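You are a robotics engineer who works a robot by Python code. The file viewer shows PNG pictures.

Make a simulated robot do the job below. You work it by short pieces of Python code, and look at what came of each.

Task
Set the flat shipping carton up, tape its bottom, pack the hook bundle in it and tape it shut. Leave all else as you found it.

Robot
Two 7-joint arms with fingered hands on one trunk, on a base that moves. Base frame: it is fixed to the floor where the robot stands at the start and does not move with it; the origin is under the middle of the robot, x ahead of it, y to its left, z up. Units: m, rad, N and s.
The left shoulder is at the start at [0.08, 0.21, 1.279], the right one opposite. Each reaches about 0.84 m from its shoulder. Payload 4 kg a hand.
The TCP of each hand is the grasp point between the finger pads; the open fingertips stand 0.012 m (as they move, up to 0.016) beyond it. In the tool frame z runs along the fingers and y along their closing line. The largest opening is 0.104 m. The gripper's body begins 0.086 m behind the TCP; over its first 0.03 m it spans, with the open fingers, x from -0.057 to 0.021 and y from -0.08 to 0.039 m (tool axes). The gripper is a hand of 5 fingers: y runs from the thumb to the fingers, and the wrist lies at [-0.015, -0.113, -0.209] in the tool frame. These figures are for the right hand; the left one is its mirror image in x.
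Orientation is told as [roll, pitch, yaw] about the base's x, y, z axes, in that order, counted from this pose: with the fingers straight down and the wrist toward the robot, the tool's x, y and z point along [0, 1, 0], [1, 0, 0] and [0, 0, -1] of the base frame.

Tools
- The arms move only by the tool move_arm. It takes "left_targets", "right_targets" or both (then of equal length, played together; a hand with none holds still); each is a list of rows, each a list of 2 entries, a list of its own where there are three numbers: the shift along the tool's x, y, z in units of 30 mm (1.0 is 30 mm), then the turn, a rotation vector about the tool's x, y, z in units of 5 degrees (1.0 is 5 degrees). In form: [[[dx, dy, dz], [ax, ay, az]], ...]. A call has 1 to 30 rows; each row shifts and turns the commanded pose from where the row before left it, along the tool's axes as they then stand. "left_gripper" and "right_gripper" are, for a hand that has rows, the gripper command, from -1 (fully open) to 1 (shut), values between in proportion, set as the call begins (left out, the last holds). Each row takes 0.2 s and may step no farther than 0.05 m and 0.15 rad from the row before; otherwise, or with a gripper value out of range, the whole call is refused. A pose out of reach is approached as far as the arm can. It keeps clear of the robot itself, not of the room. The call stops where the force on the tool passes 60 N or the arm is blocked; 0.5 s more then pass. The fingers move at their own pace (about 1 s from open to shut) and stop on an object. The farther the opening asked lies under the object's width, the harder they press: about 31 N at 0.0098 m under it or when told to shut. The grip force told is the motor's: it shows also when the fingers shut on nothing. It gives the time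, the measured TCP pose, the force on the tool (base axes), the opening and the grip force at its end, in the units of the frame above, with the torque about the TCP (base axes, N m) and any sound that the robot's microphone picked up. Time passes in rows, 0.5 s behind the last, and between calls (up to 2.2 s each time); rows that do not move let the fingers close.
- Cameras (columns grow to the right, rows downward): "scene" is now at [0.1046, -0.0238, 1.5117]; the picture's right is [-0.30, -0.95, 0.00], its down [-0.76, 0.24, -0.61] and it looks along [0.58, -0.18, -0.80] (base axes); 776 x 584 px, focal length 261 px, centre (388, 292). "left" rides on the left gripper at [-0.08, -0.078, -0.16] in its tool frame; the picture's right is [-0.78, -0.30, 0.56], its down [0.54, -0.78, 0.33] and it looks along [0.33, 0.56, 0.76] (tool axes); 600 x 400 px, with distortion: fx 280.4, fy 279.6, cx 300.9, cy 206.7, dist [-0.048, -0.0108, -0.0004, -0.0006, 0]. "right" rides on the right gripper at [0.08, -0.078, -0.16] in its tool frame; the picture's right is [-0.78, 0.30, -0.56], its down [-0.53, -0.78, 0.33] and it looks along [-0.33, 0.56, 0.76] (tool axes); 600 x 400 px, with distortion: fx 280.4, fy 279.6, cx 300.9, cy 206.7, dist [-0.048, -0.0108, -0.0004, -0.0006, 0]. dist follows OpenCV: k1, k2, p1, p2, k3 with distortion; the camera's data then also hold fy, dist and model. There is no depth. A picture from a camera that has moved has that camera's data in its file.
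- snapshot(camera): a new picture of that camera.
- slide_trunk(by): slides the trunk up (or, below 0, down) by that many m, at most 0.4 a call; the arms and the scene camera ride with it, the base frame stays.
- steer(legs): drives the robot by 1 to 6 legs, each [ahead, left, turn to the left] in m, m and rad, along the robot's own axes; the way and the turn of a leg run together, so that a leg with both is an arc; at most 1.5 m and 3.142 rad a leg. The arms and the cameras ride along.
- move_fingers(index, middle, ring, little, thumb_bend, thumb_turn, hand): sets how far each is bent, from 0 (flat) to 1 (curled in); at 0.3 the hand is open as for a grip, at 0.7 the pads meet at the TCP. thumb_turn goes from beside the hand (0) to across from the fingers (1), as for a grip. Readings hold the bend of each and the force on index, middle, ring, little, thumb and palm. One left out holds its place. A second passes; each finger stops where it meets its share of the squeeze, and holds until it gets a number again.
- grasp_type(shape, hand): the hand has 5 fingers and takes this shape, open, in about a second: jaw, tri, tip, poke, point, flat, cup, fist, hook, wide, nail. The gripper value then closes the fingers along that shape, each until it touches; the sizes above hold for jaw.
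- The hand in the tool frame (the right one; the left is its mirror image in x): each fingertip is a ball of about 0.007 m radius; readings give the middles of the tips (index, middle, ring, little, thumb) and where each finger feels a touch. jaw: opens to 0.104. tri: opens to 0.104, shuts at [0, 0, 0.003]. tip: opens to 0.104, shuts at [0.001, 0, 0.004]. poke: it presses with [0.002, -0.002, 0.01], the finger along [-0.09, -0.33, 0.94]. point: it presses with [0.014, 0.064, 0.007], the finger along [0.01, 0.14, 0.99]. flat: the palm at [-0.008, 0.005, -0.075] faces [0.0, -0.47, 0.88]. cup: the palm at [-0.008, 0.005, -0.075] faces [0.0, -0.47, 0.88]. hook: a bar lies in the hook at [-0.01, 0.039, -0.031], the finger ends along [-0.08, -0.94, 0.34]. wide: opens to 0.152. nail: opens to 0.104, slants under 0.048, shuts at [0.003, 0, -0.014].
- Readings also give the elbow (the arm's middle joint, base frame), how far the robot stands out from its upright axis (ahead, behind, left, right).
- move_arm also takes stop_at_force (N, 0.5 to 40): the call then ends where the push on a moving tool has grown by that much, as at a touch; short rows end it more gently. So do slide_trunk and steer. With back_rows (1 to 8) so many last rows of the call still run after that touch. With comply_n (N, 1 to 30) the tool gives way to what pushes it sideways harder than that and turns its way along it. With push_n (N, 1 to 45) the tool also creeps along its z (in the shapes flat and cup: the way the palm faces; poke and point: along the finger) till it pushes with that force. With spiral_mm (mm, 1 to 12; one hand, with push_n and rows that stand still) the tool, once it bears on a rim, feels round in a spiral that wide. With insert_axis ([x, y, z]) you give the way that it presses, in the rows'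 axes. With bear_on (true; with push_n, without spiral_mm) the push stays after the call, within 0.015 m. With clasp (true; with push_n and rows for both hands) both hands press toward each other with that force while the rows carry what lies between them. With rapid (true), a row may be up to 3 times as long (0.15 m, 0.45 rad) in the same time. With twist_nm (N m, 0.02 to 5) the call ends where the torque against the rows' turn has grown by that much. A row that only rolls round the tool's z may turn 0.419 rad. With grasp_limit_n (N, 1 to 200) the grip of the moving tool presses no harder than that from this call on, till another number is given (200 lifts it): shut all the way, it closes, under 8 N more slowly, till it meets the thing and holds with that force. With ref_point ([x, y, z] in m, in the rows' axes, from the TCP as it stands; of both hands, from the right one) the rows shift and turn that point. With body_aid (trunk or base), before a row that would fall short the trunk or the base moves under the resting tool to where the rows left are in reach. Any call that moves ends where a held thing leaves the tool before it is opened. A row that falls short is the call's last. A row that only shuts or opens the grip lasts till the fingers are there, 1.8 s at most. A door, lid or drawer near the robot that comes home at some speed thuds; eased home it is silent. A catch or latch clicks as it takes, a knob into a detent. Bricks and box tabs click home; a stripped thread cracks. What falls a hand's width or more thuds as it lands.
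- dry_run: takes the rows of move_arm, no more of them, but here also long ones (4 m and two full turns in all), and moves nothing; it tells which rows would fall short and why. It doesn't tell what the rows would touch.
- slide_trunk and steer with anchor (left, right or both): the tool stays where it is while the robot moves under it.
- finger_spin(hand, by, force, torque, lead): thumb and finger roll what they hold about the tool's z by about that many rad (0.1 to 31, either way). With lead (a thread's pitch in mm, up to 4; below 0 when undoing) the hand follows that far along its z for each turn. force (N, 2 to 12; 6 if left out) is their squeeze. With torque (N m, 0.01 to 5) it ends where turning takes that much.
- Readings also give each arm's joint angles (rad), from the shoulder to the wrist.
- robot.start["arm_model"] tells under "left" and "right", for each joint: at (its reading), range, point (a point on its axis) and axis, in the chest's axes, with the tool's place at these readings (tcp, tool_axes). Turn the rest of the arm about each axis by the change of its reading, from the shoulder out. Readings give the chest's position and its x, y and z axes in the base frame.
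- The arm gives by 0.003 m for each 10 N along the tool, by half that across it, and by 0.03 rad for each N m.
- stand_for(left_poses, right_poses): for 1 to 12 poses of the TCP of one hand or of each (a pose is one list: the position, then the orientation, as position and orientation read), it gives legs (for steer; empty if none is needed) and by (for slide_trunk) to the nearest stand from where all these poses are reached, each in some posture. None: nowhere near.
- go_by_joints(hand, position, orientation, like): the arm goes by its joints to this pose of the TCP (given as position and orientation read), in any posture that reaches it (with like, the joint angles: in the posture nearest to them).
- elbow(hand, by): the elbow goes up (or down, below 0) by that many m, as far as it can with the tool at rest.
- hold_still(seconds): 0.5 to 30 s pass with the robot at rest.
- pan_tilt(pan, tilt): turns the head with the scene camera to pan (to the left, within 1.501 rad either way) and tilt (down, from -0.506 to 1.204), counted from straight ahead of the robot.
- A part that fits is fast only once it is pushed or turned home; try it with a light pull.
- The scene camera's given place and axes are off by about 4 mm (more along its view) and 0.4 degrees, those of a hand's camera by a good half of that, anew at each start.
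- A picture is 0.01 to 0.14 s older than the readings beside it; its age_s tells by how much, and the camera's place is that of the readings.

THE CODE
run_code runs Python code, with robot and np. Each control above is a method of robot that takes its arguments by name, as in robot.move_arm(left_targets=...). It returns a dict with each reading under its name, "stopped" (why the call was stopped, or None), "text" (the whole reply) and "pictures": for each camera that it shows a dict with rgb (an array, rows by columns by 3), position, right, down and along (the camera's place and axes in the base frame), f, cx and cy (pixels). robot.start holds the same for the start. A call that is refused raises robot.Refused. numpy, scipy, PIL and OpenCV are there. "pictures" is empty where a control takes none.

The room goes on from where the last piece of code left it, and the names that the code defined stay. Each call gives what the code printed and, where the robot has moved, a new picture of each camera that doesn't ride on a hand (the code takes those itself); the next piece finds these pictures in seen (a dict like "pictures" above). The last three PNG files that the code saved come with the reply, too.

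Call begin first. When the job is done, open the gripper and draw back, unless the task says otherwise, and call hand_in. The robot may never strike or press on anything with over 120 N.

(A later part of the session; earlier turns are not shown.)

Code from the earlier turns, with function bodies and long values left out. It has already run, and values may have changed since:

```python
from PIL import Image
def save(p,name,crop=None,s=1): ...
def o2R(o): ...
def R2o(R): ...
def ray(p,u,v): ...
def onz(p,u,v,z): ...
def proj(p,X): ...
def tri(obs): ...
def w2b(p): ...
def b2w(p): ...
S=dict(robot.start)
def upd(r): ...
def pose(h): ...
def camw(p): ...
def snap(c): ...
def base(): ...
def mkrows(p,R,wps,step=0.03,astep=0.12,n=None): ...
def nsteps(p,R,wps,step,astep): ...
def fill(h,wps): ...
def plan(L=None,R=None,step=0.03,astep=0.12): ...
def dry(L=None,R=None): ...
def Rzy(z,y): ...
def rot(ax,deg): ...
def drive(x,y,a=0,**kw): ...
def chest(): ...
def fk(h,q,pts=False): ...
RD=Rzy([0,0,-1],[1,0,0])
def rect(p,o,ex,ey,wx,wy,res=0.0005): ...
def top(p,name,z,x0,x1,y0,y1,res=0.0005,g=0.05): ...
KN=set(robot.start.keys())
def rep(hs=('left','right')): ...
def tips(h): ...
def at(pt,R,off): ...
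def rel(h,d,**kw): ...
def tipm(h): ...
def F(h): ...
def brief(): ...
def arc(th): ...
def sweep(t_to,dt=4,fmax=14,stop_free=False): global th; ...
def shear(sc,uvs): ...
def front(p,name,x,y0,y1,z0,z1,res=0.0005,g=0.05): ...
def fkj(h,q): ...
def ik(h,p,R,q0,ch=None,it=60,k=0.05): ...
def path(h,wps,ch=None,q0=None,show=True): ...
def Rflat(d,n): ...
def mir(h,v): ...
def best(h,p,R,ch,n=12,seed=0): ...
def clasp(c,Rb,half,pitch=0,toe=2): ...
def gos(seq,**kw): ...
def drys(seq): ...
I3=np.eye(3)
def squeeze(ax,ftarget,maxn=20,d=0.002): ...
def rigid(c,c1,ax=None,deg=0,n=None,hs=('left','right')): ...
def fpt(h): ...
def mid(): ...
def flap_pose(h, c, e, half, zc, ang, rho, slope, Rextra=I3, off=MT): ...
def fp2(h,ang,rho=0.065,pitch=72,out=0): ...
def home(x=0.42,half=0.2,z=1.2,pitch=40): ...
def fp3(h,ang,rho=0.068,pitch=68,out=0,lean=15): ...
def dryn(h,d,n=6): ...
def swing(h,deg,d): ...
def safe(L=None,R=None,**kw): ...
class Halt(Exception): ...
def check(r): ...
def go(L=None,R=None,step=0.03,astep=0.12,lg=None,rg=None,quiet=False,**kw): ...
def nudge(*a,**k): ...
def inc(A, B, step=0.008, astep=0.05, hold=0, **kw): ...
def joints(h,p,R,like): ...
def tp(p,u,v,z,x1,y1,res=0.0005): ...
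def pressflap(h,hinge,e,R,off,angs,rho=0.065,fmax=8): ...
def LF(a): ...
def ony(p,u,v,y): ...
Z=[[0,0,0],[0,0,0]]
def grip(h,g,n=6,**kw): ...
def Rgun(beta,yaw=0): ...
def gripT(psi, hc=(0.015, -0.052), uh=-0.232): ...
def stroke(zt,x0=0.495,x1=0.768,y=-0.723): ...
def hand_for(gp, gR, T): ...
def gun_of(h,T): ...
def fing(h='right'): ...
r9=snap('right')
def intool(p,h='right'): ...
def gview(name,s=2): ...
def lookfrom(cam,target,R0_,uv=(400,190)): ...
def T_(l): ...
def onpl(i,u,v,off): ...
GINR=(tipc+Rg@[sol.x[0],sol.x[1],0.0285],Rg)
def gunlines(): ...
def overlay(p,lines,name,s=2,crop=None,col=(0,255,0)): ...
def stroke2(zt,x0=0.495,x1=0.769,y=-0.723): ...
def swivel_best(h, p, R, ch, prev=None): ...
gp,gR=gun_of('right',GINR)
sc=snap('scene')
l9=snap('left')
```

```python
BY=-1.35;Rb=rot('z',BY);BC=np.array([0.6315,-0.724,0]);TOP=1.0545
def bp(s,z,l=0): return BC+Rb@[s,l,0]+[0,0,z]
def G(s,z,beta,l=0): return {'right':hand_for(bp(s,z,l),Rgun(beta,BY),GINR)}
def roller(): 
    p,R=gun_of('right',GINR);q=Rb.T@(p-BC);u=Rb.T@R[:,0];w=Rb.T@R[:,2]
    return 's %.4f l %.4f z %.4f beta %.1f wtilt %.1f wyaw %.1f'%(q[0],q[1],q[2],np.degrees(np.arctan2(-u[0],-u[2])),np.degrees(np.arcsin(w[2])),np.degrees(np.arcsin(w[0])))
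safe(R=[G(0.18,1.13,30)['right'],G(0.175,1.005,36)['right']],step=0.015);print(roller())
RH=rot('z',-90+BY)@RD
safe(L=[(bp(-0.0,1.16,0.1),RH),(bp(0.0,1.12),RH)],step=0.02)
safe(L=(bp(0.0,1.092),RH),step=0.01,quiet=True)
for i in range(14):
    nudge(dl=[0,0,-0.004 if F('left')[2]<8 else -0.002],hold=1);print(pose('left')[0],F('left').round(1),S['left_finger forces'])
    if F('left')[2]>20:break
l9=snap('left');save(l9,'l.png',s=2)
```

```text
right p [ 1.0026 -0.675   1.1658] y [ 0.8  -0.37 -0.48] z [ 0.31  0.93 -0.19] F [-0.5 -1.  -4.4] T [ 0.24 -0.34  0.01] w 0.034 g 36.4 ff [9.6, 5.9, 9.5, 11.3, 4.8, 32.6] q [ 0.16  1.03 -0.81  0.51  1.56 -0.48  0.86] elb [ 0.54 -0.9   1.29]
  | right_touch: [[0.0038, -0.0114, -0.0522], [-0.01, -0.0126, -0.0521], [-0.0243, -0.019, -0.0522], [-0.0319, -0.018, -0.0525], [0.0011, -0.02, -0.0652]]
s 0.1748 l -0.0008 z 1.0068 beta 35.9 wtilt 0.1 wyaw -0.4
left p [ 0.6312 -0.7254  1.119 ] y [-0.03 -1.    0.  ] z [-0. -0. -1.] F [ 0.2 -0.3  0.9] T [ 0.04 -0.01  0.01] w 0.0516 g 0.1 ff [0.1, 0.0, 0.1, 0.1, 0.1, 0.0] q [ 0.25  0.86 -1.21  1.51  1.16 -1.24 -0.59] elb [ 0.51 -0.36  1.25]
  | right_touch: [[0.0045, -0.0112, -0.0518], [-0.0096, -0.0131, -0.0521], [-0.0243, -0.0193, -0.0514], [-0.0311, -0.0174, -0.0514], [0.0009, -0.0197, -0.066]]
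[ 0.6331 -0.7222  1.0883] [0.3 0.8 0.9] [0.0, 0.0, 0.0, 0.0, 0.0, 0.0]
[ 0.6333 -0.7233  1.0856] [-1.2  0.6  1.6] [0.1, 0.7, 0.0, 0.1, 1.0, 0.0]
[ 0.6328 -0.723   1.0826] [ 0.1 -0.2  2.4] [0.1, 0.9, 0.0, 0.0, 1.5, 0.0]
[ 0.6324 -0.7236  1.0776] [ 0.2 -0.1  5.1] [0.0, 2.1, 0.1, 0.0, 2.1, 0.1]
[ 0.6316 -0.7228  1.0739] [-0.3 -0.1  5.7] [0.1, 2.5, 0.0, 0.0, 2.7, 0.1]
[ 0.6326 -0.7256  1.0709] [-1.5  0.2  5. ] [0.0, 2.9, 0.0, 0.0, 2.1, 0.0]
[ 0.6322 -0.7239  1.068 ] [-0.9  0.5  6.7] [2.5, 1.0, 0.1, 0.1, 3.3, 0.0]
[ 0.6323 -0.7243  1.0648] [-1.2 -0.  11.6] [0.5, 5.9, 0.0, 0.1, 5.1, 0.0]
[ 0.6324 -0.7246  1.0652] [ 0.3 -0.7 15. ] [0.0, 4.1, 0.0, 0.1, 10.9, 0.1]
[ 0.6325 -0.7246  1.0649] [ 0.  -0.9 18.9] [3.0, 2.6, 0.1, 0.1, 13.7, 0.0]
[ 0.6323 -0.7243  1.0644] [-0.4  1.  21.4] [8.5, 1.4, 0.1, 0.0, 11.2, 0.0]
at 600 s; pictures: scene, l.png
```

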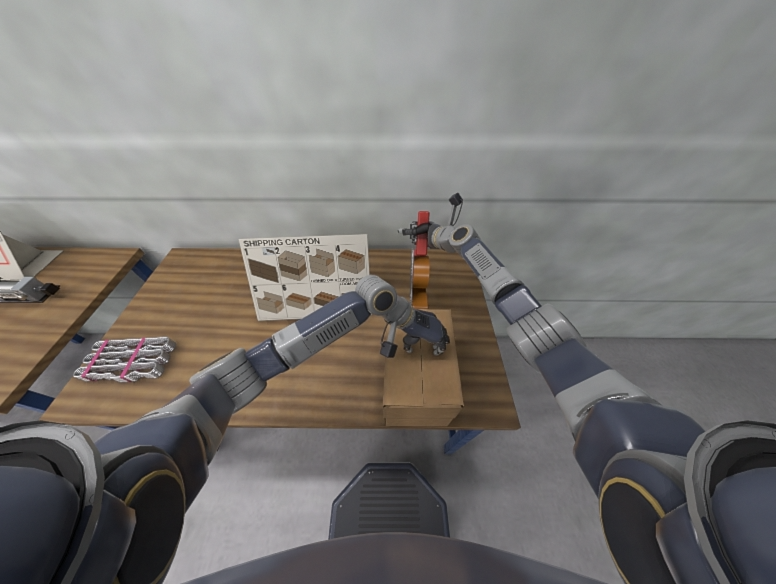

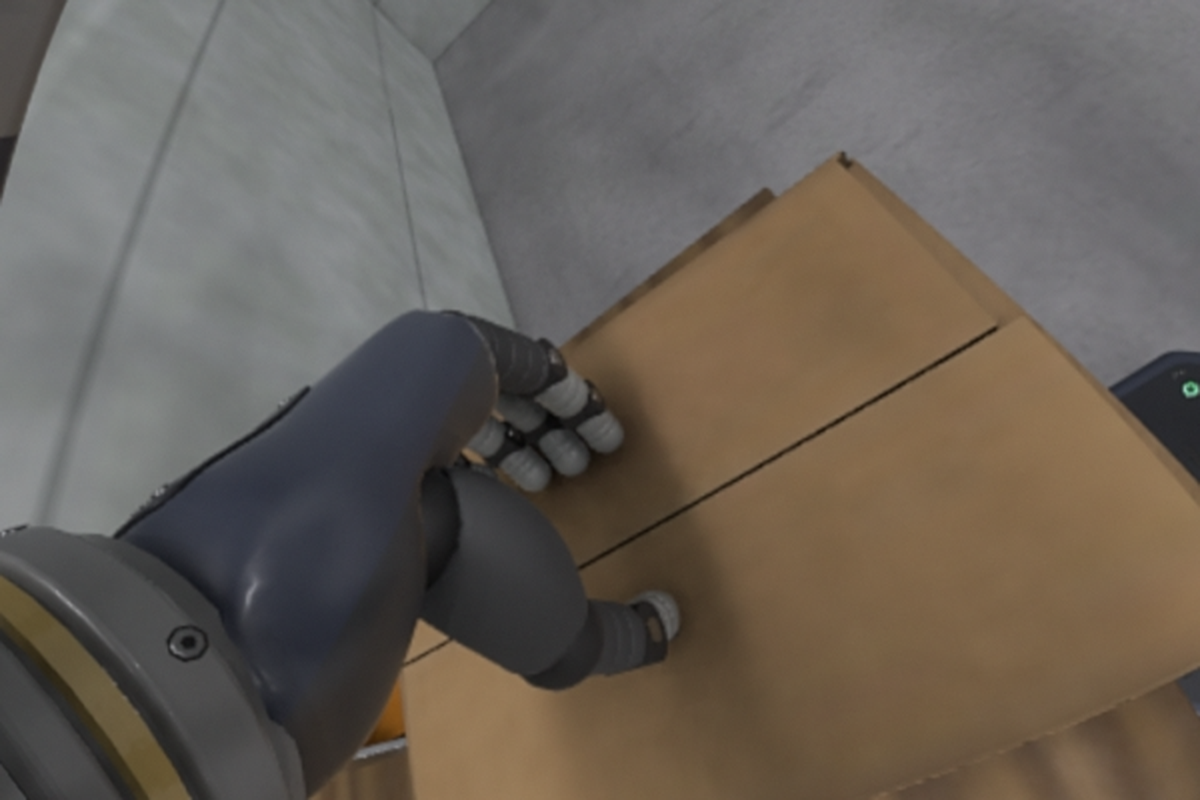

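```python
ex,ey=Rb[:,0],Rb[:,1];EZ=np.array([0,0,1.])
def MF(h):
    k=h+'_mean force'
    return b2w(S[k]) if (k+':') in S['text'] else F(h)
upd(robot.hold_still(seconds=1.5));W0=MF('right').copy();print(W0)
def FR(): return Rb.T@(MF('right')-W0)
def extra():
    return [ln for ln in S['text'].split('\n') if ln.split(':')[0] not in KN and ln.strip() and not any(k in ln for k in('joints allow','_touch','mean force'))]
def st(): print(roller(),'FR',FR().round(1),'FL',MF('left').round(1),extra() or '')
nudge(dr=-ex*0.018,n=4,hold=3);st()
for i in range(14):
    nudge(dr=-ex*0.002,hold=3);st()
    if FR()[0]>6.5:break
fing()
l9=snap('left');save(l9,'l.png',s=2)
```

```text
[-0.1009  0.1078 -4.12  ]
s 0.1569 l -0.0034 z 1.0060 beta 35.9 wtilt 0.1 wyaw 0.1 FR [-0.  -0.2 -0.1] FL [-1.7  0.8 23.4] 
s 0.1539 l -0.0016 z 1.0065 beta 35.8 wtilt 0.2 wyaw 0.1 FR [ 0.1 -0.   0. ] FL [-1.6  0.8 23.4] 
s 0.1523 l -0.0017 z 1.0050 beta 35.8 wtilt 0.1 wyaw 0.1 FR [ 0.3 -0.   0. ] FL [-1.2  0.2 23.8] 
s 0.1513 l -0.0017 z 1.0059 beta 35.8 wtilt 0.1 wyaw 0.1 FR [-0.4 -0.2  0.1] FL [-1.4  0.3 23.2] 
s 0.1497 l -0.0017 z 1.0060 beta 35.8 wtilt 0.2 wyaw 0.3 FR [ 0.4 -0.1  0.1] FL [-1.5 -0.  22.8] 
s 0.1470 l -0.0034 z 1.0059 beta 35.7 wtilt 0.1 wyaw 0.4 FR [ 1.4  0.4 -0. ] FL [-1.1 -0.3 24.2] 
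s 0.1471 l -0.0037 z 1.0046 beta 35.4 wtilt 0.3 wyaw 0.3 FR [ 1.8 -0.1 -0.3] FL [-2.  -0.2 23.3] 
s 0.1443 l -0.0028 z 1.0053 beta 35.4 wtilt 0.3 wyaw 0.3 FR [ 2.2 -0.2 -0.2] FL [-2.  -0.3 23.2] 
s 0.1431 l -0.0028 z 1.0042 beta 35.3 wtilt 0.2 wyaw 0.4 FR [ 2.1 -0.4  0.1] FL [-0.6  0.8 21.8] 
s 0.1408 l -0.0029 z 1.0034 beta 35.2 wtilt 0.1 wyaw 0.5 FR [ 2.7 -0.   0.1] FL [-0.2 -0.2 22.4] 
s 0.1399 l -0.0049 z 1.0048 beta 35.2 wtilt 0.3 wyaw 0.4 FR [3.  0.4 0.3] FL [-0.2 -0.  22.3] 
s 0.1376 l -0.0034 z 1.0028 beta 35.1 wtilt 0.1 wyaw 0.3 FR [3.1 0.2 0.4] FL [-0.2 -0.5 22.2] 
s 0.1365 l -0.0049 z 1.0043 beta 34.9 wtilt 0.3 wyaw 0.5 FR [3.3 0.1 0.3] FL [-0.3 -0.4 22.2] 
s 0.1344 l -0.0061 z 1.0037 beta 34.9 wtilt 0.4 wyaw 0.5 FR [4.  0.  0.4] FL [ 0.2  0.1 22.4] 
s 0.1327 l -0.0039 z 1.0023 beta 34.9 wtilt 0.4 wyaw 0.5 FR [ 3.5 -0.3  0.2] FL [-0.5 -0.4 22.6] 
[0.94, 0.95, 0.93, 0.9, 0.55, 1.0] [10.0, 5.8, 8.8, 12.5, 7.5, 29.0] F [ 3.   0.1 -3.9] T [ 0.22 -0.87  0.27] 
   tips [[0.004, -0.0123, -0.0477], [-0.0099, -0.0153, -0.0484], [-0.0234, -0.0197, -0.0494], [-0.034, -0.0179, -0.0488], [-0.0093, -0.0147, 0.0004]] 
   touch [[0.004, -0.0106, -0.0523], [-0.0092, -0.0133, -0.0521], [-0.0249, -0.0182, -0.0519], [-0.0325, -0.0175, -0.051], [0.0036, -0.0202, -0.0676]]
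at 618 s; pictures: scene, l.png
```

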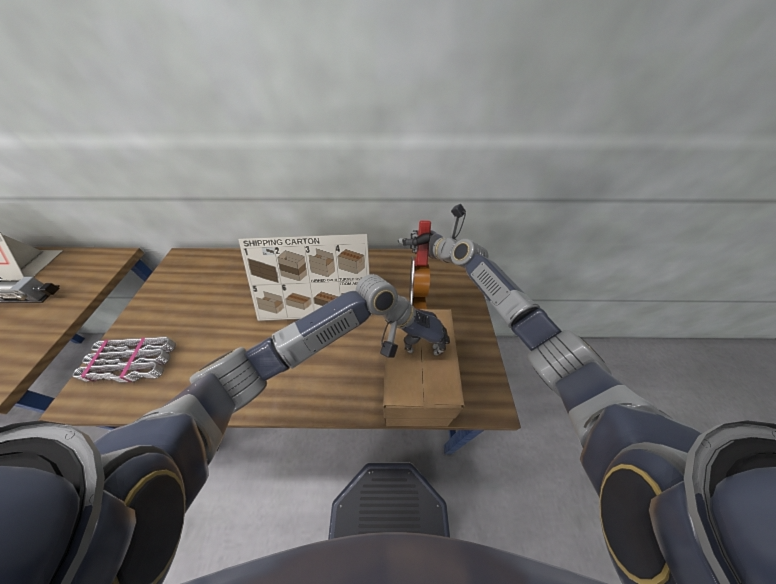

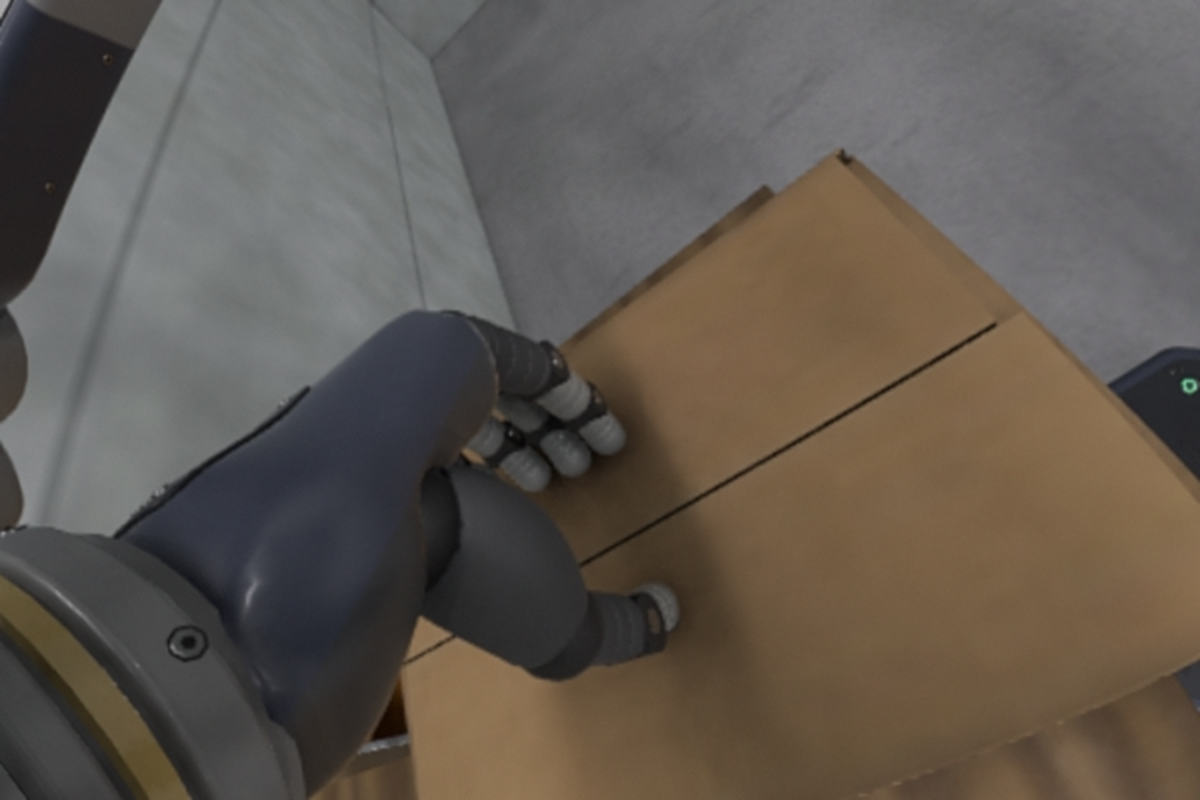

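```python
r10=snap('right')
A_=np.asarray(r9['rgb'])[120:300,240:420];B_=np.asarray(r10['rgb'])[120:300,240:420]
Image.fromarray(np.hstack([A_,B_]).astype(np.uint8)).resize((1440,720),Image.LANCZOS).save('a.png')
sc=snap('scene');gp,gR=gun_of('right',GINR)
overlay(sc,[gp+l@gR.T for l in gunlines()],'b.png',5,(360,190,500,340))
upd(robot.hold_still(seconds=3));st()
```

```text
s 0.1328 l -0.0033 z 1.0018 beta 34.8 wtilt 0.2 wyaw 0.4 FR [ 3.9 -0.   0.5] FL [-0.5 -0.1 22.5]
at 621 s; pictures: scene, a.png, b.png
```

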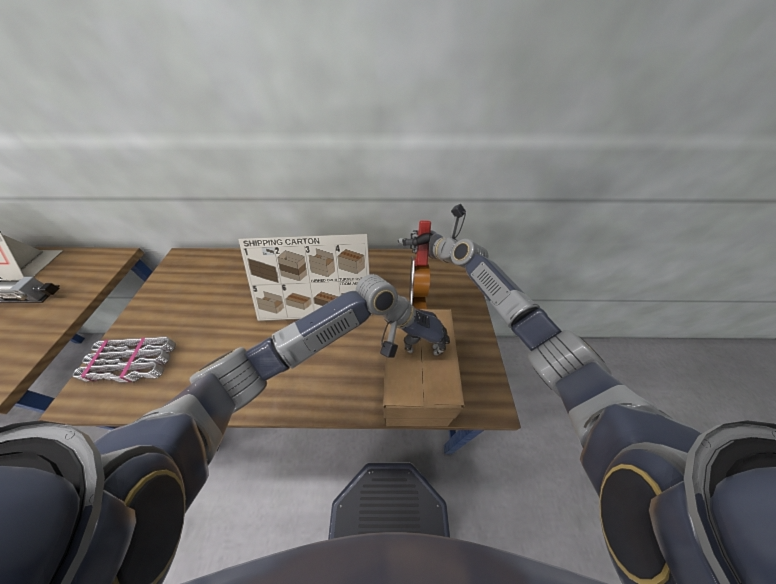

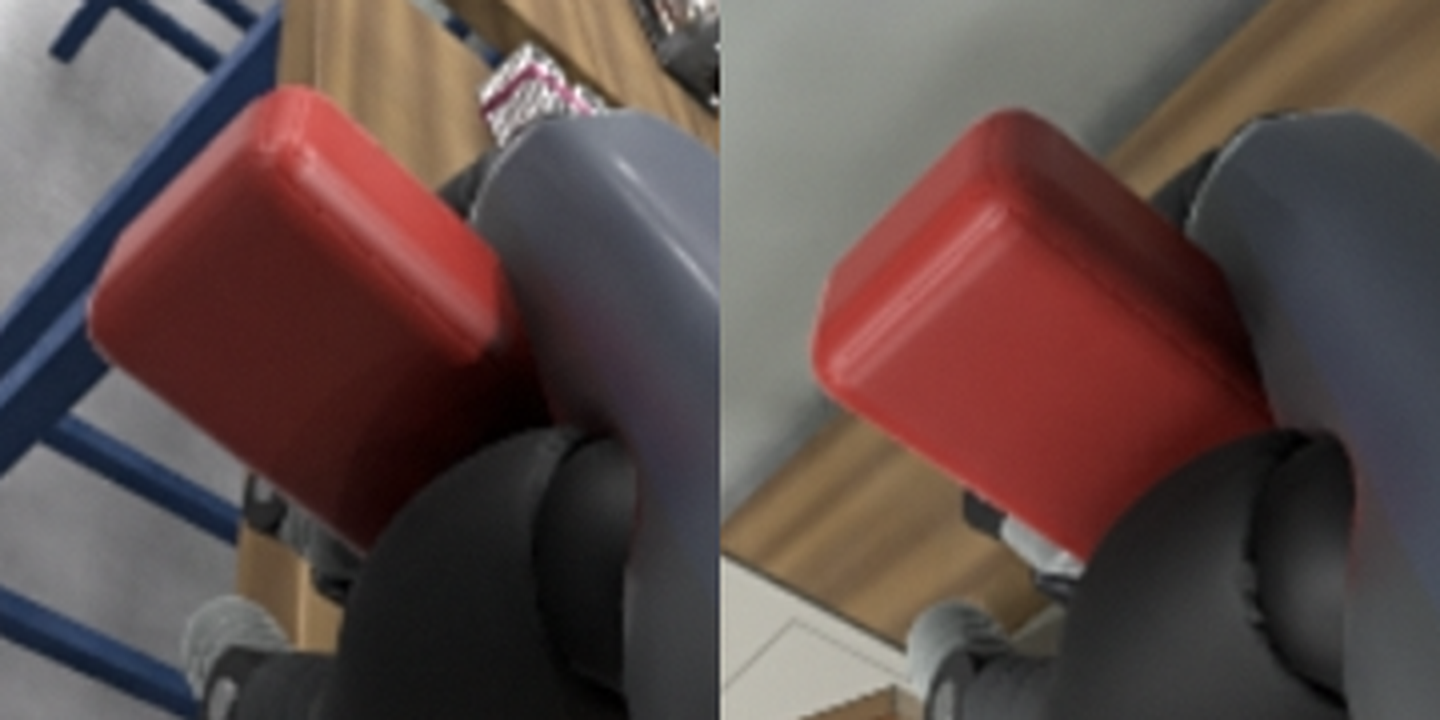

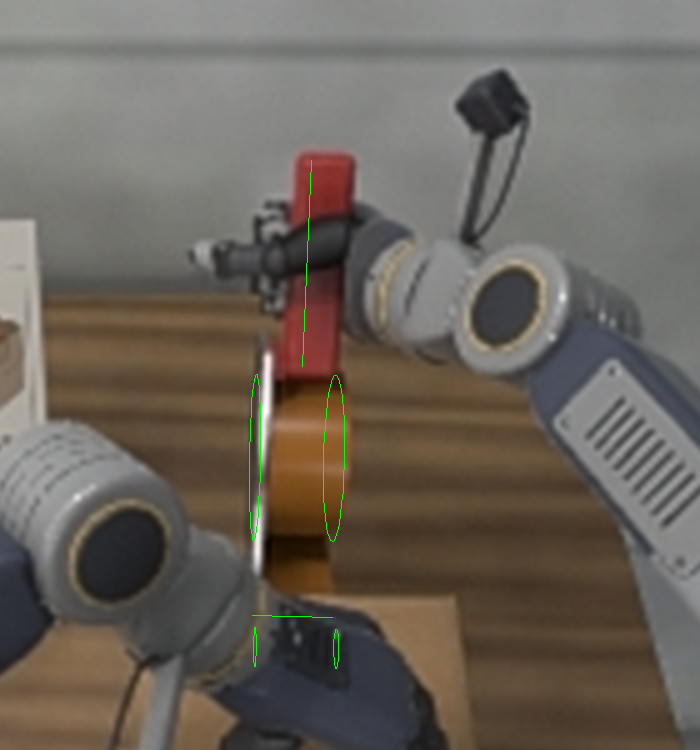

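```python
upd(robot.move_fingers(hand='right',thumb_bend=1.0));fing()
upd(robot.hold_still(seconds=1.5));st();fing()
```

```text
[0.94, 0.95, 0.93, 0.9, 0.45, 1.0] [9.1, 7.3, 9.0, 13.2, 26.5, 45.1] F [ 3.6 -1.1 -3.3] T [ 0.21 -0.94  0.3 ] 
   tips [[0.004, -0.0123, -0.0477], [-0.0105, -0.0143, -0.0479], [-0.0234, -0.0197, -0.0494], [-0.034, -0.0179, -0.0488], [-0.0112, -0.0151, 0.0016]] 
   touch [[0.0035, -0.0101, -0.0522], [-0.0089, -0.0137, -0.0516], [-0.0245, -0.0174, -0.0514], [-0.0319, -0.0179, -0.0508], [-0.0001, -0.0207, -0.0613]]
s 0.1331 l -0.0048 z 1.0015 beta 34.7 wtilt 0.5 wyaw 0.6 FR [ 3.6 -0.6  0.2] FL [-0.3 -0.4 22.6] 
[0.94, 0.95, 0.93, 0.9, 0.45, 1.0] [9.0, 7.3, 9.0, 13.3, 26.8, 45.2] F [ 2.9 -1.  -3.7] T [ 0.15 -0.93  0.32] 
   tips [[0.004, -0.0123, -0.0477], [-0.0105, -0.0143, -0.0479], [-0.0234, -0.0197, -0.0494], [-0.034, -0.0179, -0.0488], [-0.0112, -0.0151, 0.0016]] 
   touch [[0.0045, -0.01, -0.0514], [-0.0093, -0.0135, -0.052], [-0.0253, -0.0178, -0.0508], [-0.032, -0.0184, -0.0505], [-0.0003, -0.0211, -0.0609]]
at 624 s; pictures: scene
```

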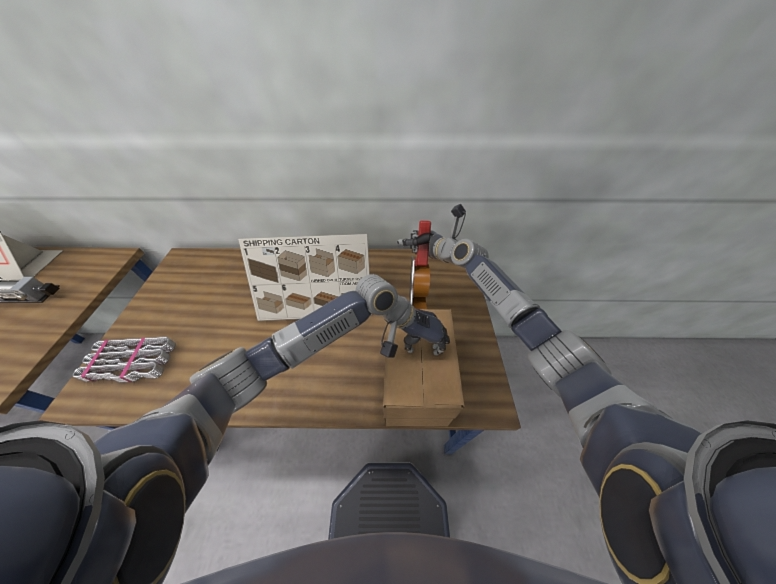

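```python
for i in range(8):
    nudge(dr=-ex*0.002,hold=3);st()
    if FR()[0]>6.5:break
fing()
r11=snap('right')
def redmask(p):
    a=np.asarray(p['rgb']).astype(float);m=(a[...,0]>1.8*a[...,1])&(a[...,0]>1.8*a[...,2])&(a[...,0]>35);m[:100]=0;m[:,380:]=0;m[:,:200]=0;m[300:]=0;return m
def hend(p):
    v,u=np.nonzero(redmask(p));o=[]
    for d in((-0.69,-0.72),(-0.62,0.78),(0.65,-0.76)):
        sel=u<(300 if d[1]>0 else 345)
        x=np.sort((u*d[0]+v*d[1])[sel])[-30:].mean();o.append(round(x,1))
    return o
print(hend(r9),hend(r10),hend(r11))
```

```text
s 0.1311 l -0.0055 z 1.0015 beta 34.7 wtilt 0.3 wyaw 0.3 FR [4.2 0.4 0.3] FL [-0.7  0.  22.4] 
s 0.1294 l -0.0054 z 1.0025 beta 34.7 wtilt 0.4 wyaw 0.6 FR [ 4.3 -0.4  0.3] FL [-0.5 -0.3 22.7] 
s 0.1275 l -0.0050 z 1.0029 beta 34.6 wtilt 0.3 wyaw 0.5 FR [4.6 0.  0.7] FL [-0.5 -0.3 22.5] 
s 0.1263 l -0.0048 z 1.0025 beta 34.4 wtilt 0.3 wyaw 0.5 FR [5.  0.3 0.5] FL [-0.2 -0.3 22.7] 
s 0.1249 l -0.0051 z 1.0035 beta 34.4 wtilt 0.2 wyaw 0.6 FR [5.  0.1 0.7] FL [-0.6 -0.1 22.6] 
s 0.1238 l -0.0048 z 1.0038 beta 34.2 wtilt 0.3 wyaw 0.4 FR [5.5 0.  0.7] FL [-0.9 -0.2 23. ] 
s 0.1228 l -0.0061 z 1.0012 beta 33.9 wtilt 0.4 wyaw 0.6 FR [6.3 0.1 0.8] FL [-0.4 -0.5 22.9] 
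s 0.1211 l -0.0050 z 1.0027 beta 33.9 wtilt 0.3 wyaw 0.6 FR [ 7.  -0.2  0.8] FL [-0.7  0.1 22.8] 
[0.94, 0.94, 0.93, 0.9, 0.45, 1.0] [8.9, 7.3, 10.2, 23.0, 28.8, 42.4] F [ 6.9  1.  -3.3] T [ 0.18 -1.39  0.45] 
   tips [[0.004, -0.0123, -0.0477], [-0.0105, -0.0143, -0.0479], [-0.0234, -0.0197, -0.0494], [-0.0338, -0.0162, -0.0484], [-0.0122, -0.013, 0.0015]] 
   touch [[0.0047, -0.0105, -0.0523], [-0.0096, -0.0138, -0.0524], [-0.0263, -0.0191, -0.0507], [-0.031, -0.0187, -0.0499], [0.0009, -0.0198, -0.0627]]
[np.float64(-316.8), np.float64(-4.0), np.float64(97.9)] [np.float64(-319.6), np.float64(3.2), np.float64(93.1)] [np.float64(-319.6), np.float64(3.5), np.float64(93.7)]
at 631 s; pictures: scene
```

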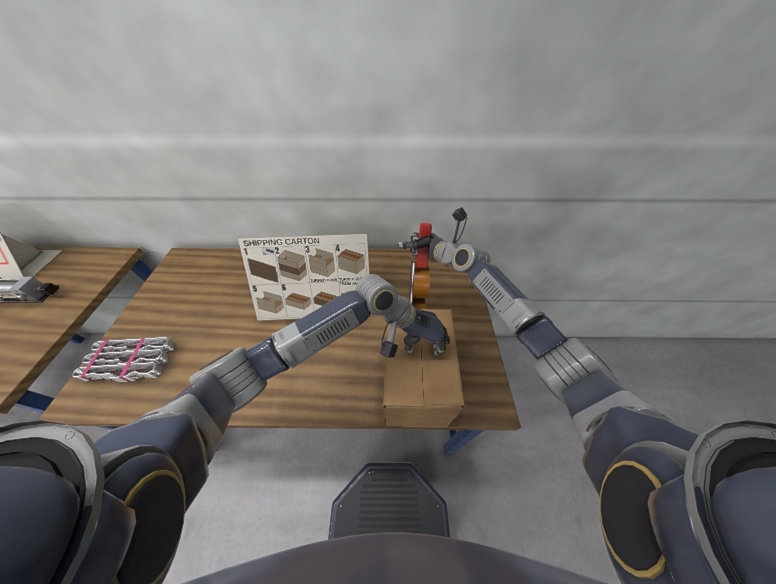

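```python
GINR0=GINR
def turned(deg,piv=(-0.24,0.0334,0)):
    p,R=GINR0;piv=np.array(piv);Rn=R@rot('z',deg);return (p+R@piv-Rn@piv,Rn)
for d in(0,4,6,8,9,10):
    GINR=turned(d);print(d,roller())
GINR=turned(9)
sc=snap('scene');gp,gR=gun_of('right',GINR)
overlay(sc,[gp+l@gR.T for l in gunlines()],'b.png',6,(370,200,490,340))
l9=snap('left')
Aa=np.array([[-0.18,0.074,-0.0285],[-0.0772,0.074,-0.0285],[0.002,0.005,-0.0285]])
overlay(l9,[gp+l@gR.T for l in gunlines()+[Aa]],'l.png',5,(130,300,280,400))
```

```text
0 s 0.1211 l -0.0050 z 1.0027 beta 33.9 wtilt 0.3 wyaw 0.6
4 s 0.1341 l -0.0049 z 0.9919 beta 29.9 wtilt 0.3 wyaw 0.6
6 s 0.1409 l -0.0048 z 0.9868 beta 27.9 wtilt 0.3 wyaw 0.6
8 s 0.1478 l -0.0048 z 0.9820 beta 25.9 wtilt 0.3 wyaw 0.6
9 s 0.1514 l -0.0048 z 0.9796 beta 24.9 wtilt 0.3 wyaw 0.6
10 s 0.1550 l -0.0048 z 0.9774 beta 23.9 wtilt 0.3 wyaw 0.6
at 631 s; pictures: b.png, l.png
```

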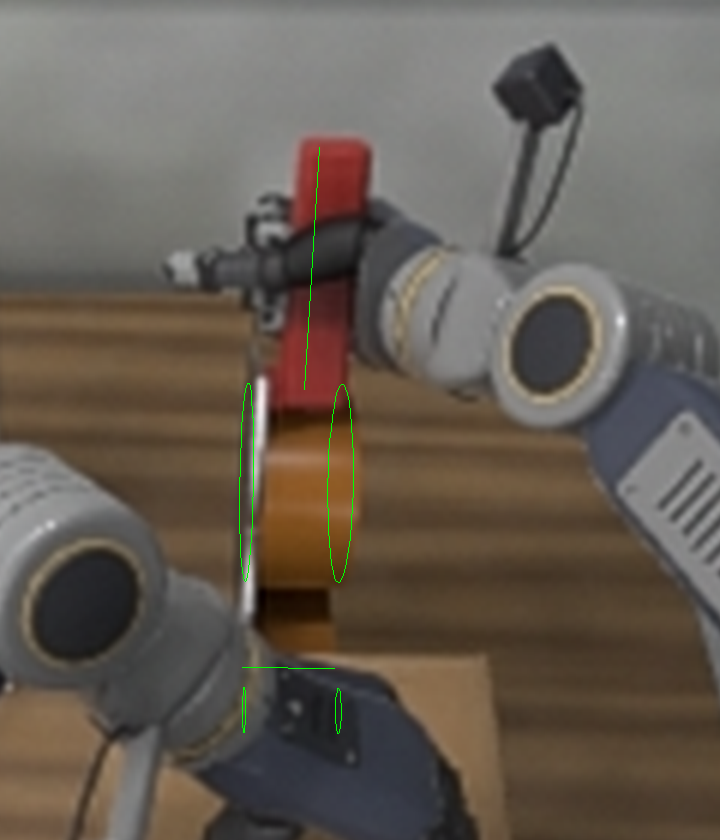

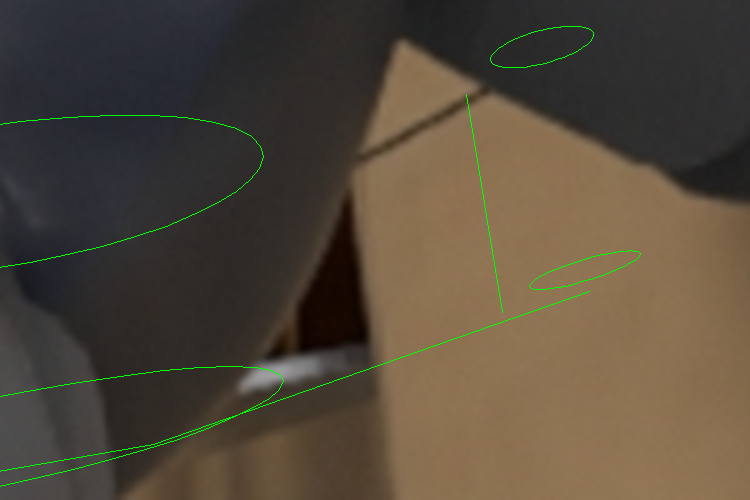

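```python
GINR=turned(8.3)
for i in range(6):
    nudge(dr=EZ*0.005-ex*np.clip((7-FR()[0])*0.0008,-0.002,0.002),n=1,hold=3);st()
    if np.linalg.norm(FR())>16:break
print(hend(snap('right')))
```

```text
s 0.1484 l -0.0046 z 0.9849 beta 25.7 wtilt 0.3 wyaw 0.5 FR [ 5.6 -0.4 -0.6] FL [-0.5 -0.3 22.9] 
s 0.1481 l -0.0055 z 0.9917 beta 25.5 wtilt 0.3 wyaw 0.6 FR [ 5.8 -0.  -0.7] FL [-0.7 -0.3 22.6] 
s 0.1479 l -0.0058 z 0.9957 beta 25.4 wtilt 0.3 wyaw 0.6 FR [ 6.1 -0.1 -0.6] FL [-1.   0.1 23. ] 
s 0.1477 l -0.0031 z 1.0004 beta 25.4 wtilt 0.3 wyaw 0.6 FR [ 6.2  0.  -0.9] FL [-0.8  0.1 22.8] 
s 0.1468 l -0.0050 z 1.0049 beta 25.4 wtilt 0.3 wyaw 0.6 FR [ 6.2 -0.1 -0.5] FL [-1.1  0.  23.3] 
s 0.1464 l -0.0038 z 1.0092 beta 25.2 wtilt 0.0 wyaw 0.4 FR [ 6.2  0.2 -0.6] FL [-1.   0.3 22.8] ['heard: rip']
[np.float64(-320.3), np.float64(3.8), np.float64(92.4)]
at 636 s; pictures: scene
```

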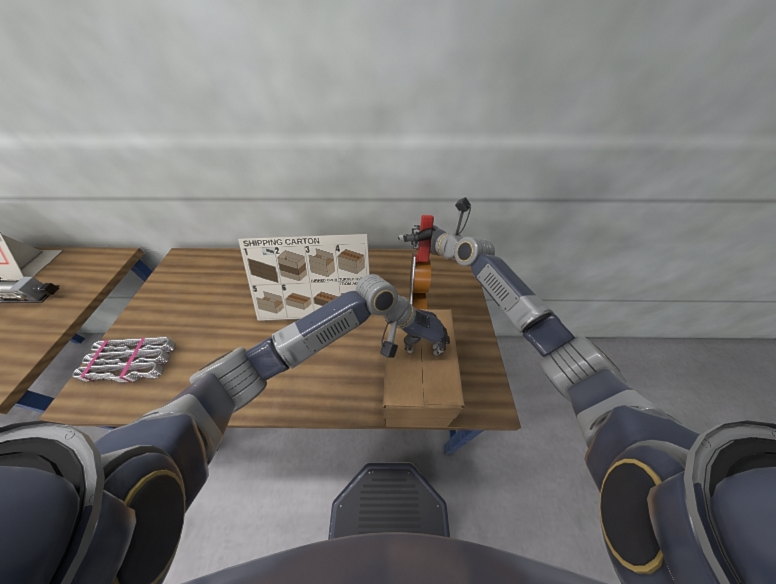

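```python
for i in range(7):
    nudge(dr=EZ*0.005+ey*0.0005-ex*np.clip((7-FR()[0])*0.0008,-0.002,0.002),n=1,hold=3);st()
    if np.linalg.norm(FR())>16:break
print(hend(snap('right')))
l9=snap('left');save(l9,'l.png',(130,300,280,400),5)
```

```text
s 0.1473 l -0.0050 z 1.0123 beta 25.1 wtilt 0.3 wyaw 0.6 FR [ 6.8  0.4 -0.9] FL [-1.   0.1 22.9] 
s 0.1466 l -0.0044 z 1.0185 beta 25.1 wtilt 0.1 wyaw 0.5 FR [ 6.7  0.  -0.5] FL [-1.   0.4 23. ] 
s 0.1468 l -0.0031 z 1.0234 beta 25.1 wtilt 0.3 wyaw 0.5 FR [ 6.7 -0.2 -0.5] FL [-0.6 -0.1 22.8] ['heard: rip']
s 0.1473 l -0.0022 z 1.0279 beta 25.1 wtilt 0.3 wyaw 0.5 FR [ 6.1  0.1 -0.5] FL [-0.9 -0.2 22.7] 
s 0.1457 l -0.0026 z 1.0329 beta 25.1 wtilt 0.3 wyaw 0.7 FR [ 6.7 -0.1 -0.6] FL [-1.3 -0.2 23. ] 
s 0.1466 l -0.0023 z 1.0365 beta 25.1 wtilt 0.4 wyaw 0.8 FR [ 6.5 -0.2 -0.6] FL [-0.8  0.3 22.9] 
s 0.1464 l -0.0018 z 1.0426 beta 25.1 wtilt 0.3 wyaw 0.7 FR [ 7.1  0.1 -0.1] FL [-1.3  0.1 23.1] ['heard: rip']
[np.float64(-320.3), np.float64(4.2), np.float64(90.2)]
at 643 s; pictures: scene, l.png
```

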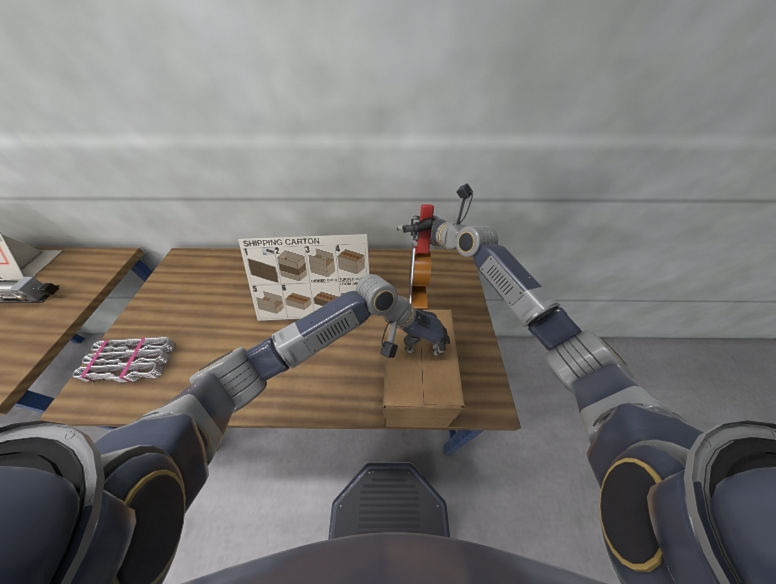

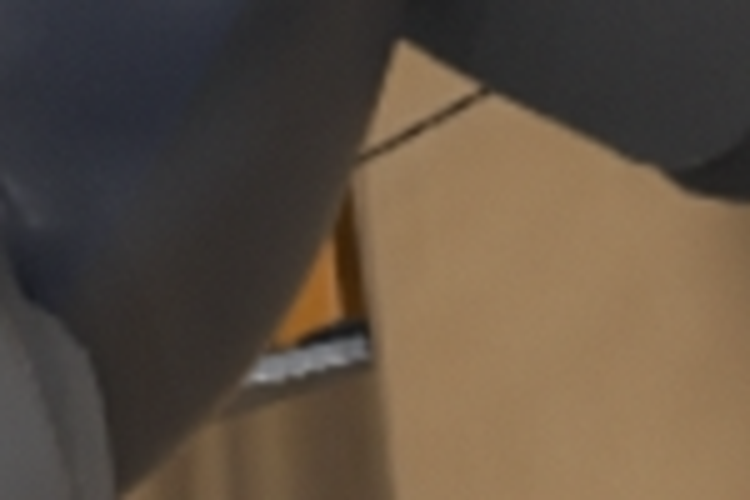

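```python
def rstate():
    p,R=gun_of('right',GINR);q=Rb.T@(p-BC);u=Rb.T@R[:,0];return q,np.degrees(np.arctan2(-u[0],-u[2])),Rb.T@R
def gmove(d,dbeta=0,hold=3,n=1):
    # shift the roller by d (box axes s,l,z) and lean the gun about the roller by dbeta
    p,R=pose('right');c=gun_of('right',GINR)[0];Gm=rot(ey,dbeta) if dbeta else I3
    B=(c+Rb@np.array(d,float)+Gm@(p-c),Gm@R)
    r=upd(robot.move_arm(right_targets=mkrows(p,R,[B],n=[n])+[Z]*hold));check(r)
    if r['stopped']: rep();raise Halt('stopped')
def follow(step,Fd,nfix=None,dbeta=0,lt=0.0,gain=0.5):
    f=FR();f[1]=0;q,b,R=rstate();u,v=R[:,0],R[:,1]
    n=np.array(nfix,float) if nfix is not None else f/np.linalg.norm(f)
    t=np.array([-n[2],0,n[0]]);C=0.002*np.outer(v,v)+0.0004*np.outer(u,u)
    corr=-n*(n@C@n)*(Fd-f@n)*gain;corr*=min(1,0.003/max(np.linalg.norm(corr),1e-9))
    d=t*step+corr;d[1]=np.clip((lt-q[1])*0.2,-0.0006,0.0006)
    gmove(d,dbeta,n=max(1,int(np.ceil(max(abs(step)/0.005,abs(dbeta)/1.5)))));st()
    if np.linalg.norm(FR())>25: raise Halt('force')
for i in range(24):
    f=FR()
    if np.hypot(f[0],f[2])<1.5: print('lost');break
    if f[2]>3 and abs(f[0])<0.25*f[2]: break
    follow(0.003,7)
l9=snap('left');save(l9,'l.png',s=2)
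```

```text
s 0.1456 l -0.0021 z 1.0459 beta 25.0 wtilt 0.3 wyaw 0.7 FR [ 6.7  0.1 -0.8] FL [-1.2  0.3 23. ] 
s 0.1467 l -0.0017 z 1.0486 beta 25.1 wtilt 0.3 wyaw 0.7 FR [ 6.2 -0.  -0.4] FL [-0.6 -0.1 22.6] 
s 0.1461 l -0.0006 z 1.0525 beta 25.0 wtilt 0.3 wyaw 0.7 FR [ 6.4 -0.  -0.5] FL [-1.   0.  23.2] 
s 0.1455 l -0.0013 z 1.0560 beta 25.3 wtilt 0.3 wyaw 0.8 FR [ 6.8 -0.3  0.2] FL [-1.2  0.1 23. ] 
s 0.1427 l -0.0006 z 1.0620 beta 26.0 wtilt 0.6 wyaw 0.6 FR [7.5 0.2 3.6] FL [-0.9 -0.2 22.6] ['heard: rip']
s 0.1343 l 0.0033 z 1.0671 beta 27.7 wtilt 0.1 wyaw -0.1 FR [ 1.5 -0.1  1.3] FL [-0.2 -0.  22.2] 
s 0.1311 l 0.0025 z 1.0688 beta 27.7 wtilt 0.1 wyaw -0.1 FR [ 0.2 -0.2 -0.1] FL [-0.7  0.3 22. ] 
lost
at 650 s; pictures: scene, l.png
```

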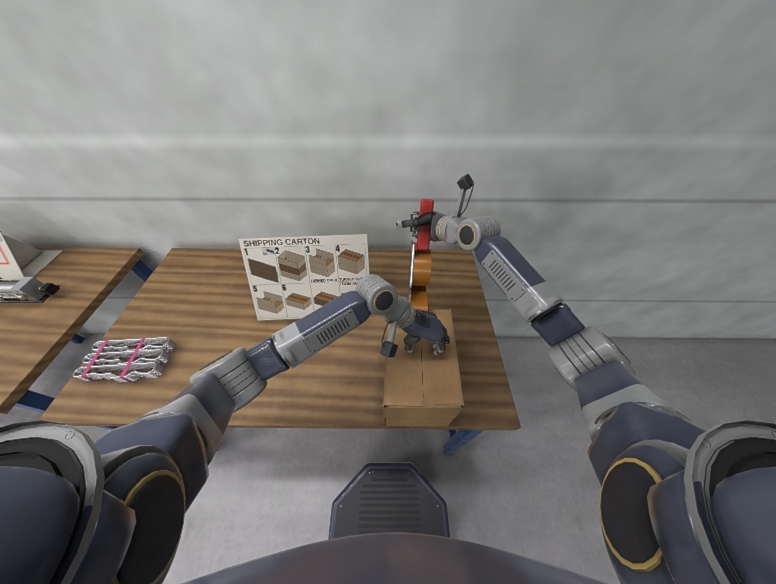

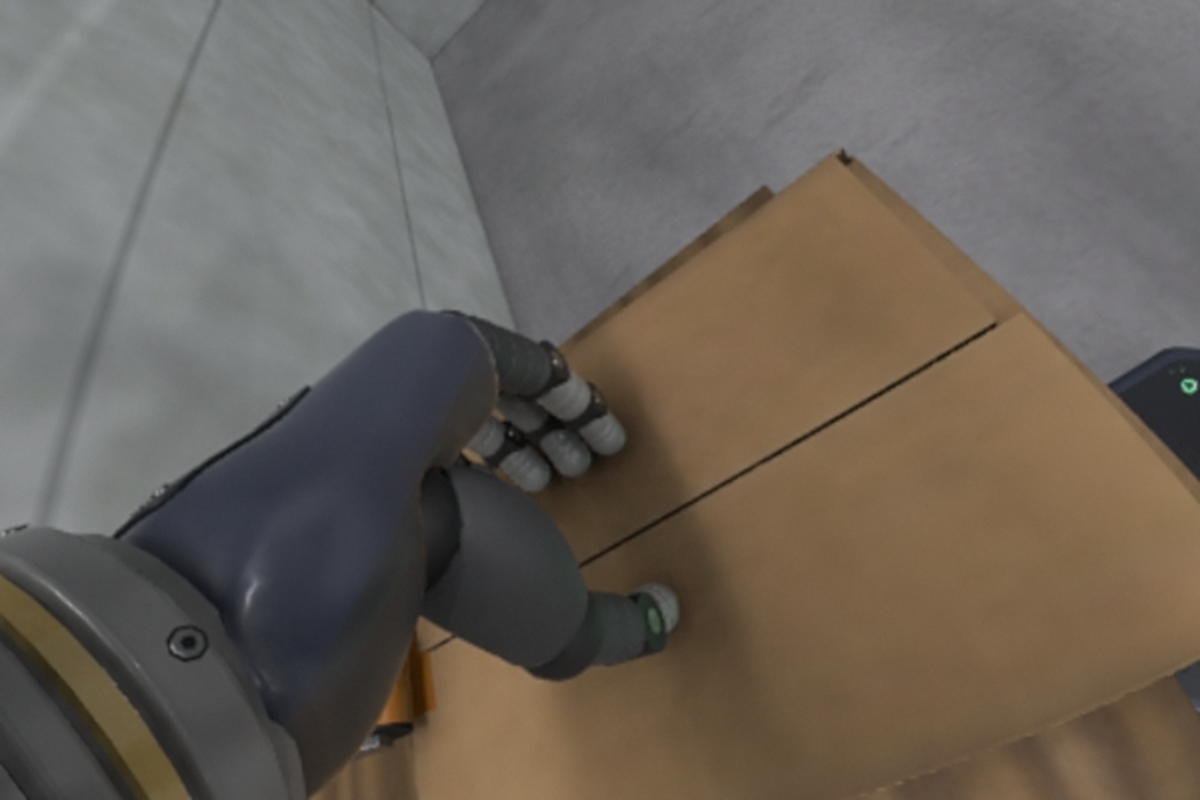

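```python
for i in range(6):
    gmove([0,0,-0.002]);st()
    if FR()[2]>7:break
for i in range(8):
    follow(0.005,9,(0,0,1),dbeta=-1.5)
print(hend(snap('right')))
l9=snap('left');save(l9,'l.png',s=2)
sc=snap('scene');gp,gR=gun_of('right',GINR)
overlay(sc,[gp+l@gR.T for l in gunlines()],'b.png',6,(360,200,490,370))
```

```text
s 0.1298 l 0.0038 z 1.0665 beta 27.7 wtilt 0.1 wyaw -0.1 FR [ 0.3 -0.1  0.2] FL [-0.1 -0.2 22.4] 
s 0.1275 l 0.0017 z 1.0659 beta 28.2 wtilt 0.2 wyaw -0.1 FR [ 0.1 -0.1  1.8] FL [ 0.   0.1 22.4] 
s 0.1287 l 0.0019 z 1.0651 beta 28.4 wtilt 0.4 wyaw -0.0 FR [0.2 0.3 2.5] FL [ 0.1 -0.1 22.3] 
s 0.1298 l 0.0013 z 1.0634 beta 28.5 wtilt 0.4 wyaw -0.0 FR [0.5 0.3 3.7] FL [ 0.1 -0.3 22.1] 
s 0.1280 l 0.0015 z 1.0628 beta 28.6 wtilt 0.4 wyaw -0.1 FR [0.3 0.5 4.8] FL [ 0.1 -0.5 22.3] 
s 0.1288 l 0.0020 z 1.0610 beta 28.8 wtilt 0.5 wyaw -0.2 FR [0.7 0.2 5.2] FL [ 0.1 -0.5 22.3] 
s 0.1230 l -0.0008 z 1.0603 beta 27.4 wtilt 0.8 wyaw -0.1 FR [0.3 0.1 5.9] FL [ 0.2 -0.4 22.1] 
s 0.1156 l -0.0010 z 1.0602 beta 26.1 wtilt 0.9 wyaw -0.1 FR [ 0.4 -0.2  5.9] FL [ 0.6 -0.2 21.6] ['heard: rip']
s 0.1117 l 0.0001 z 1.0580 beta 24.7 wtilt 0.7 wyaw -0.1 FR [ 0.6 -0.1  6.2] FL [ 0.1 -0.4 21.8] 
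s 0.1049 l -0.0016 z 1.0584 beta 23.3 wtilt 0.8 wyaw -0.0 FR [ 0.8 -0.3  6.7] FL [ 0.5 -0.4 22.1] 
s 0.0999 l -0.0012 z 1.0561 beta 21.7 wtilt 0.7 wyaw 0.0 FR [ 0.3 -0.3  7.4] FL [ 0.2 -0.4 22.1] ['heard: rip']
s 0.0944 l -0.0008 z 1.0572 beta 20.3 wtilt 1.0 wyaw 0.2 FR [ 0.6 -0.2  8.7] FL [ 0.1 -0.7 21.8] 
s 0.0880 l -0.0013 z 1.0559 beta 19.0 wtilt 0.9 wyaw -0.0 FR [ 1.1 -0.   8.8] FL [ 0.3 -0.3 21.7] 
s 0.0844 l -0.0004 z 1.0558 beta 17.5 wtilt 0.7 wyaw 0.1 FR [ 1.2 -0.4  9.2] FL [ 0.1 -0.2 21.5] ['heard: rip']
[np.float64(-316.9), np.float64(-2.1), np.float64(91.0)]
at 662 s; pictures: scene, l.png, b.png
```

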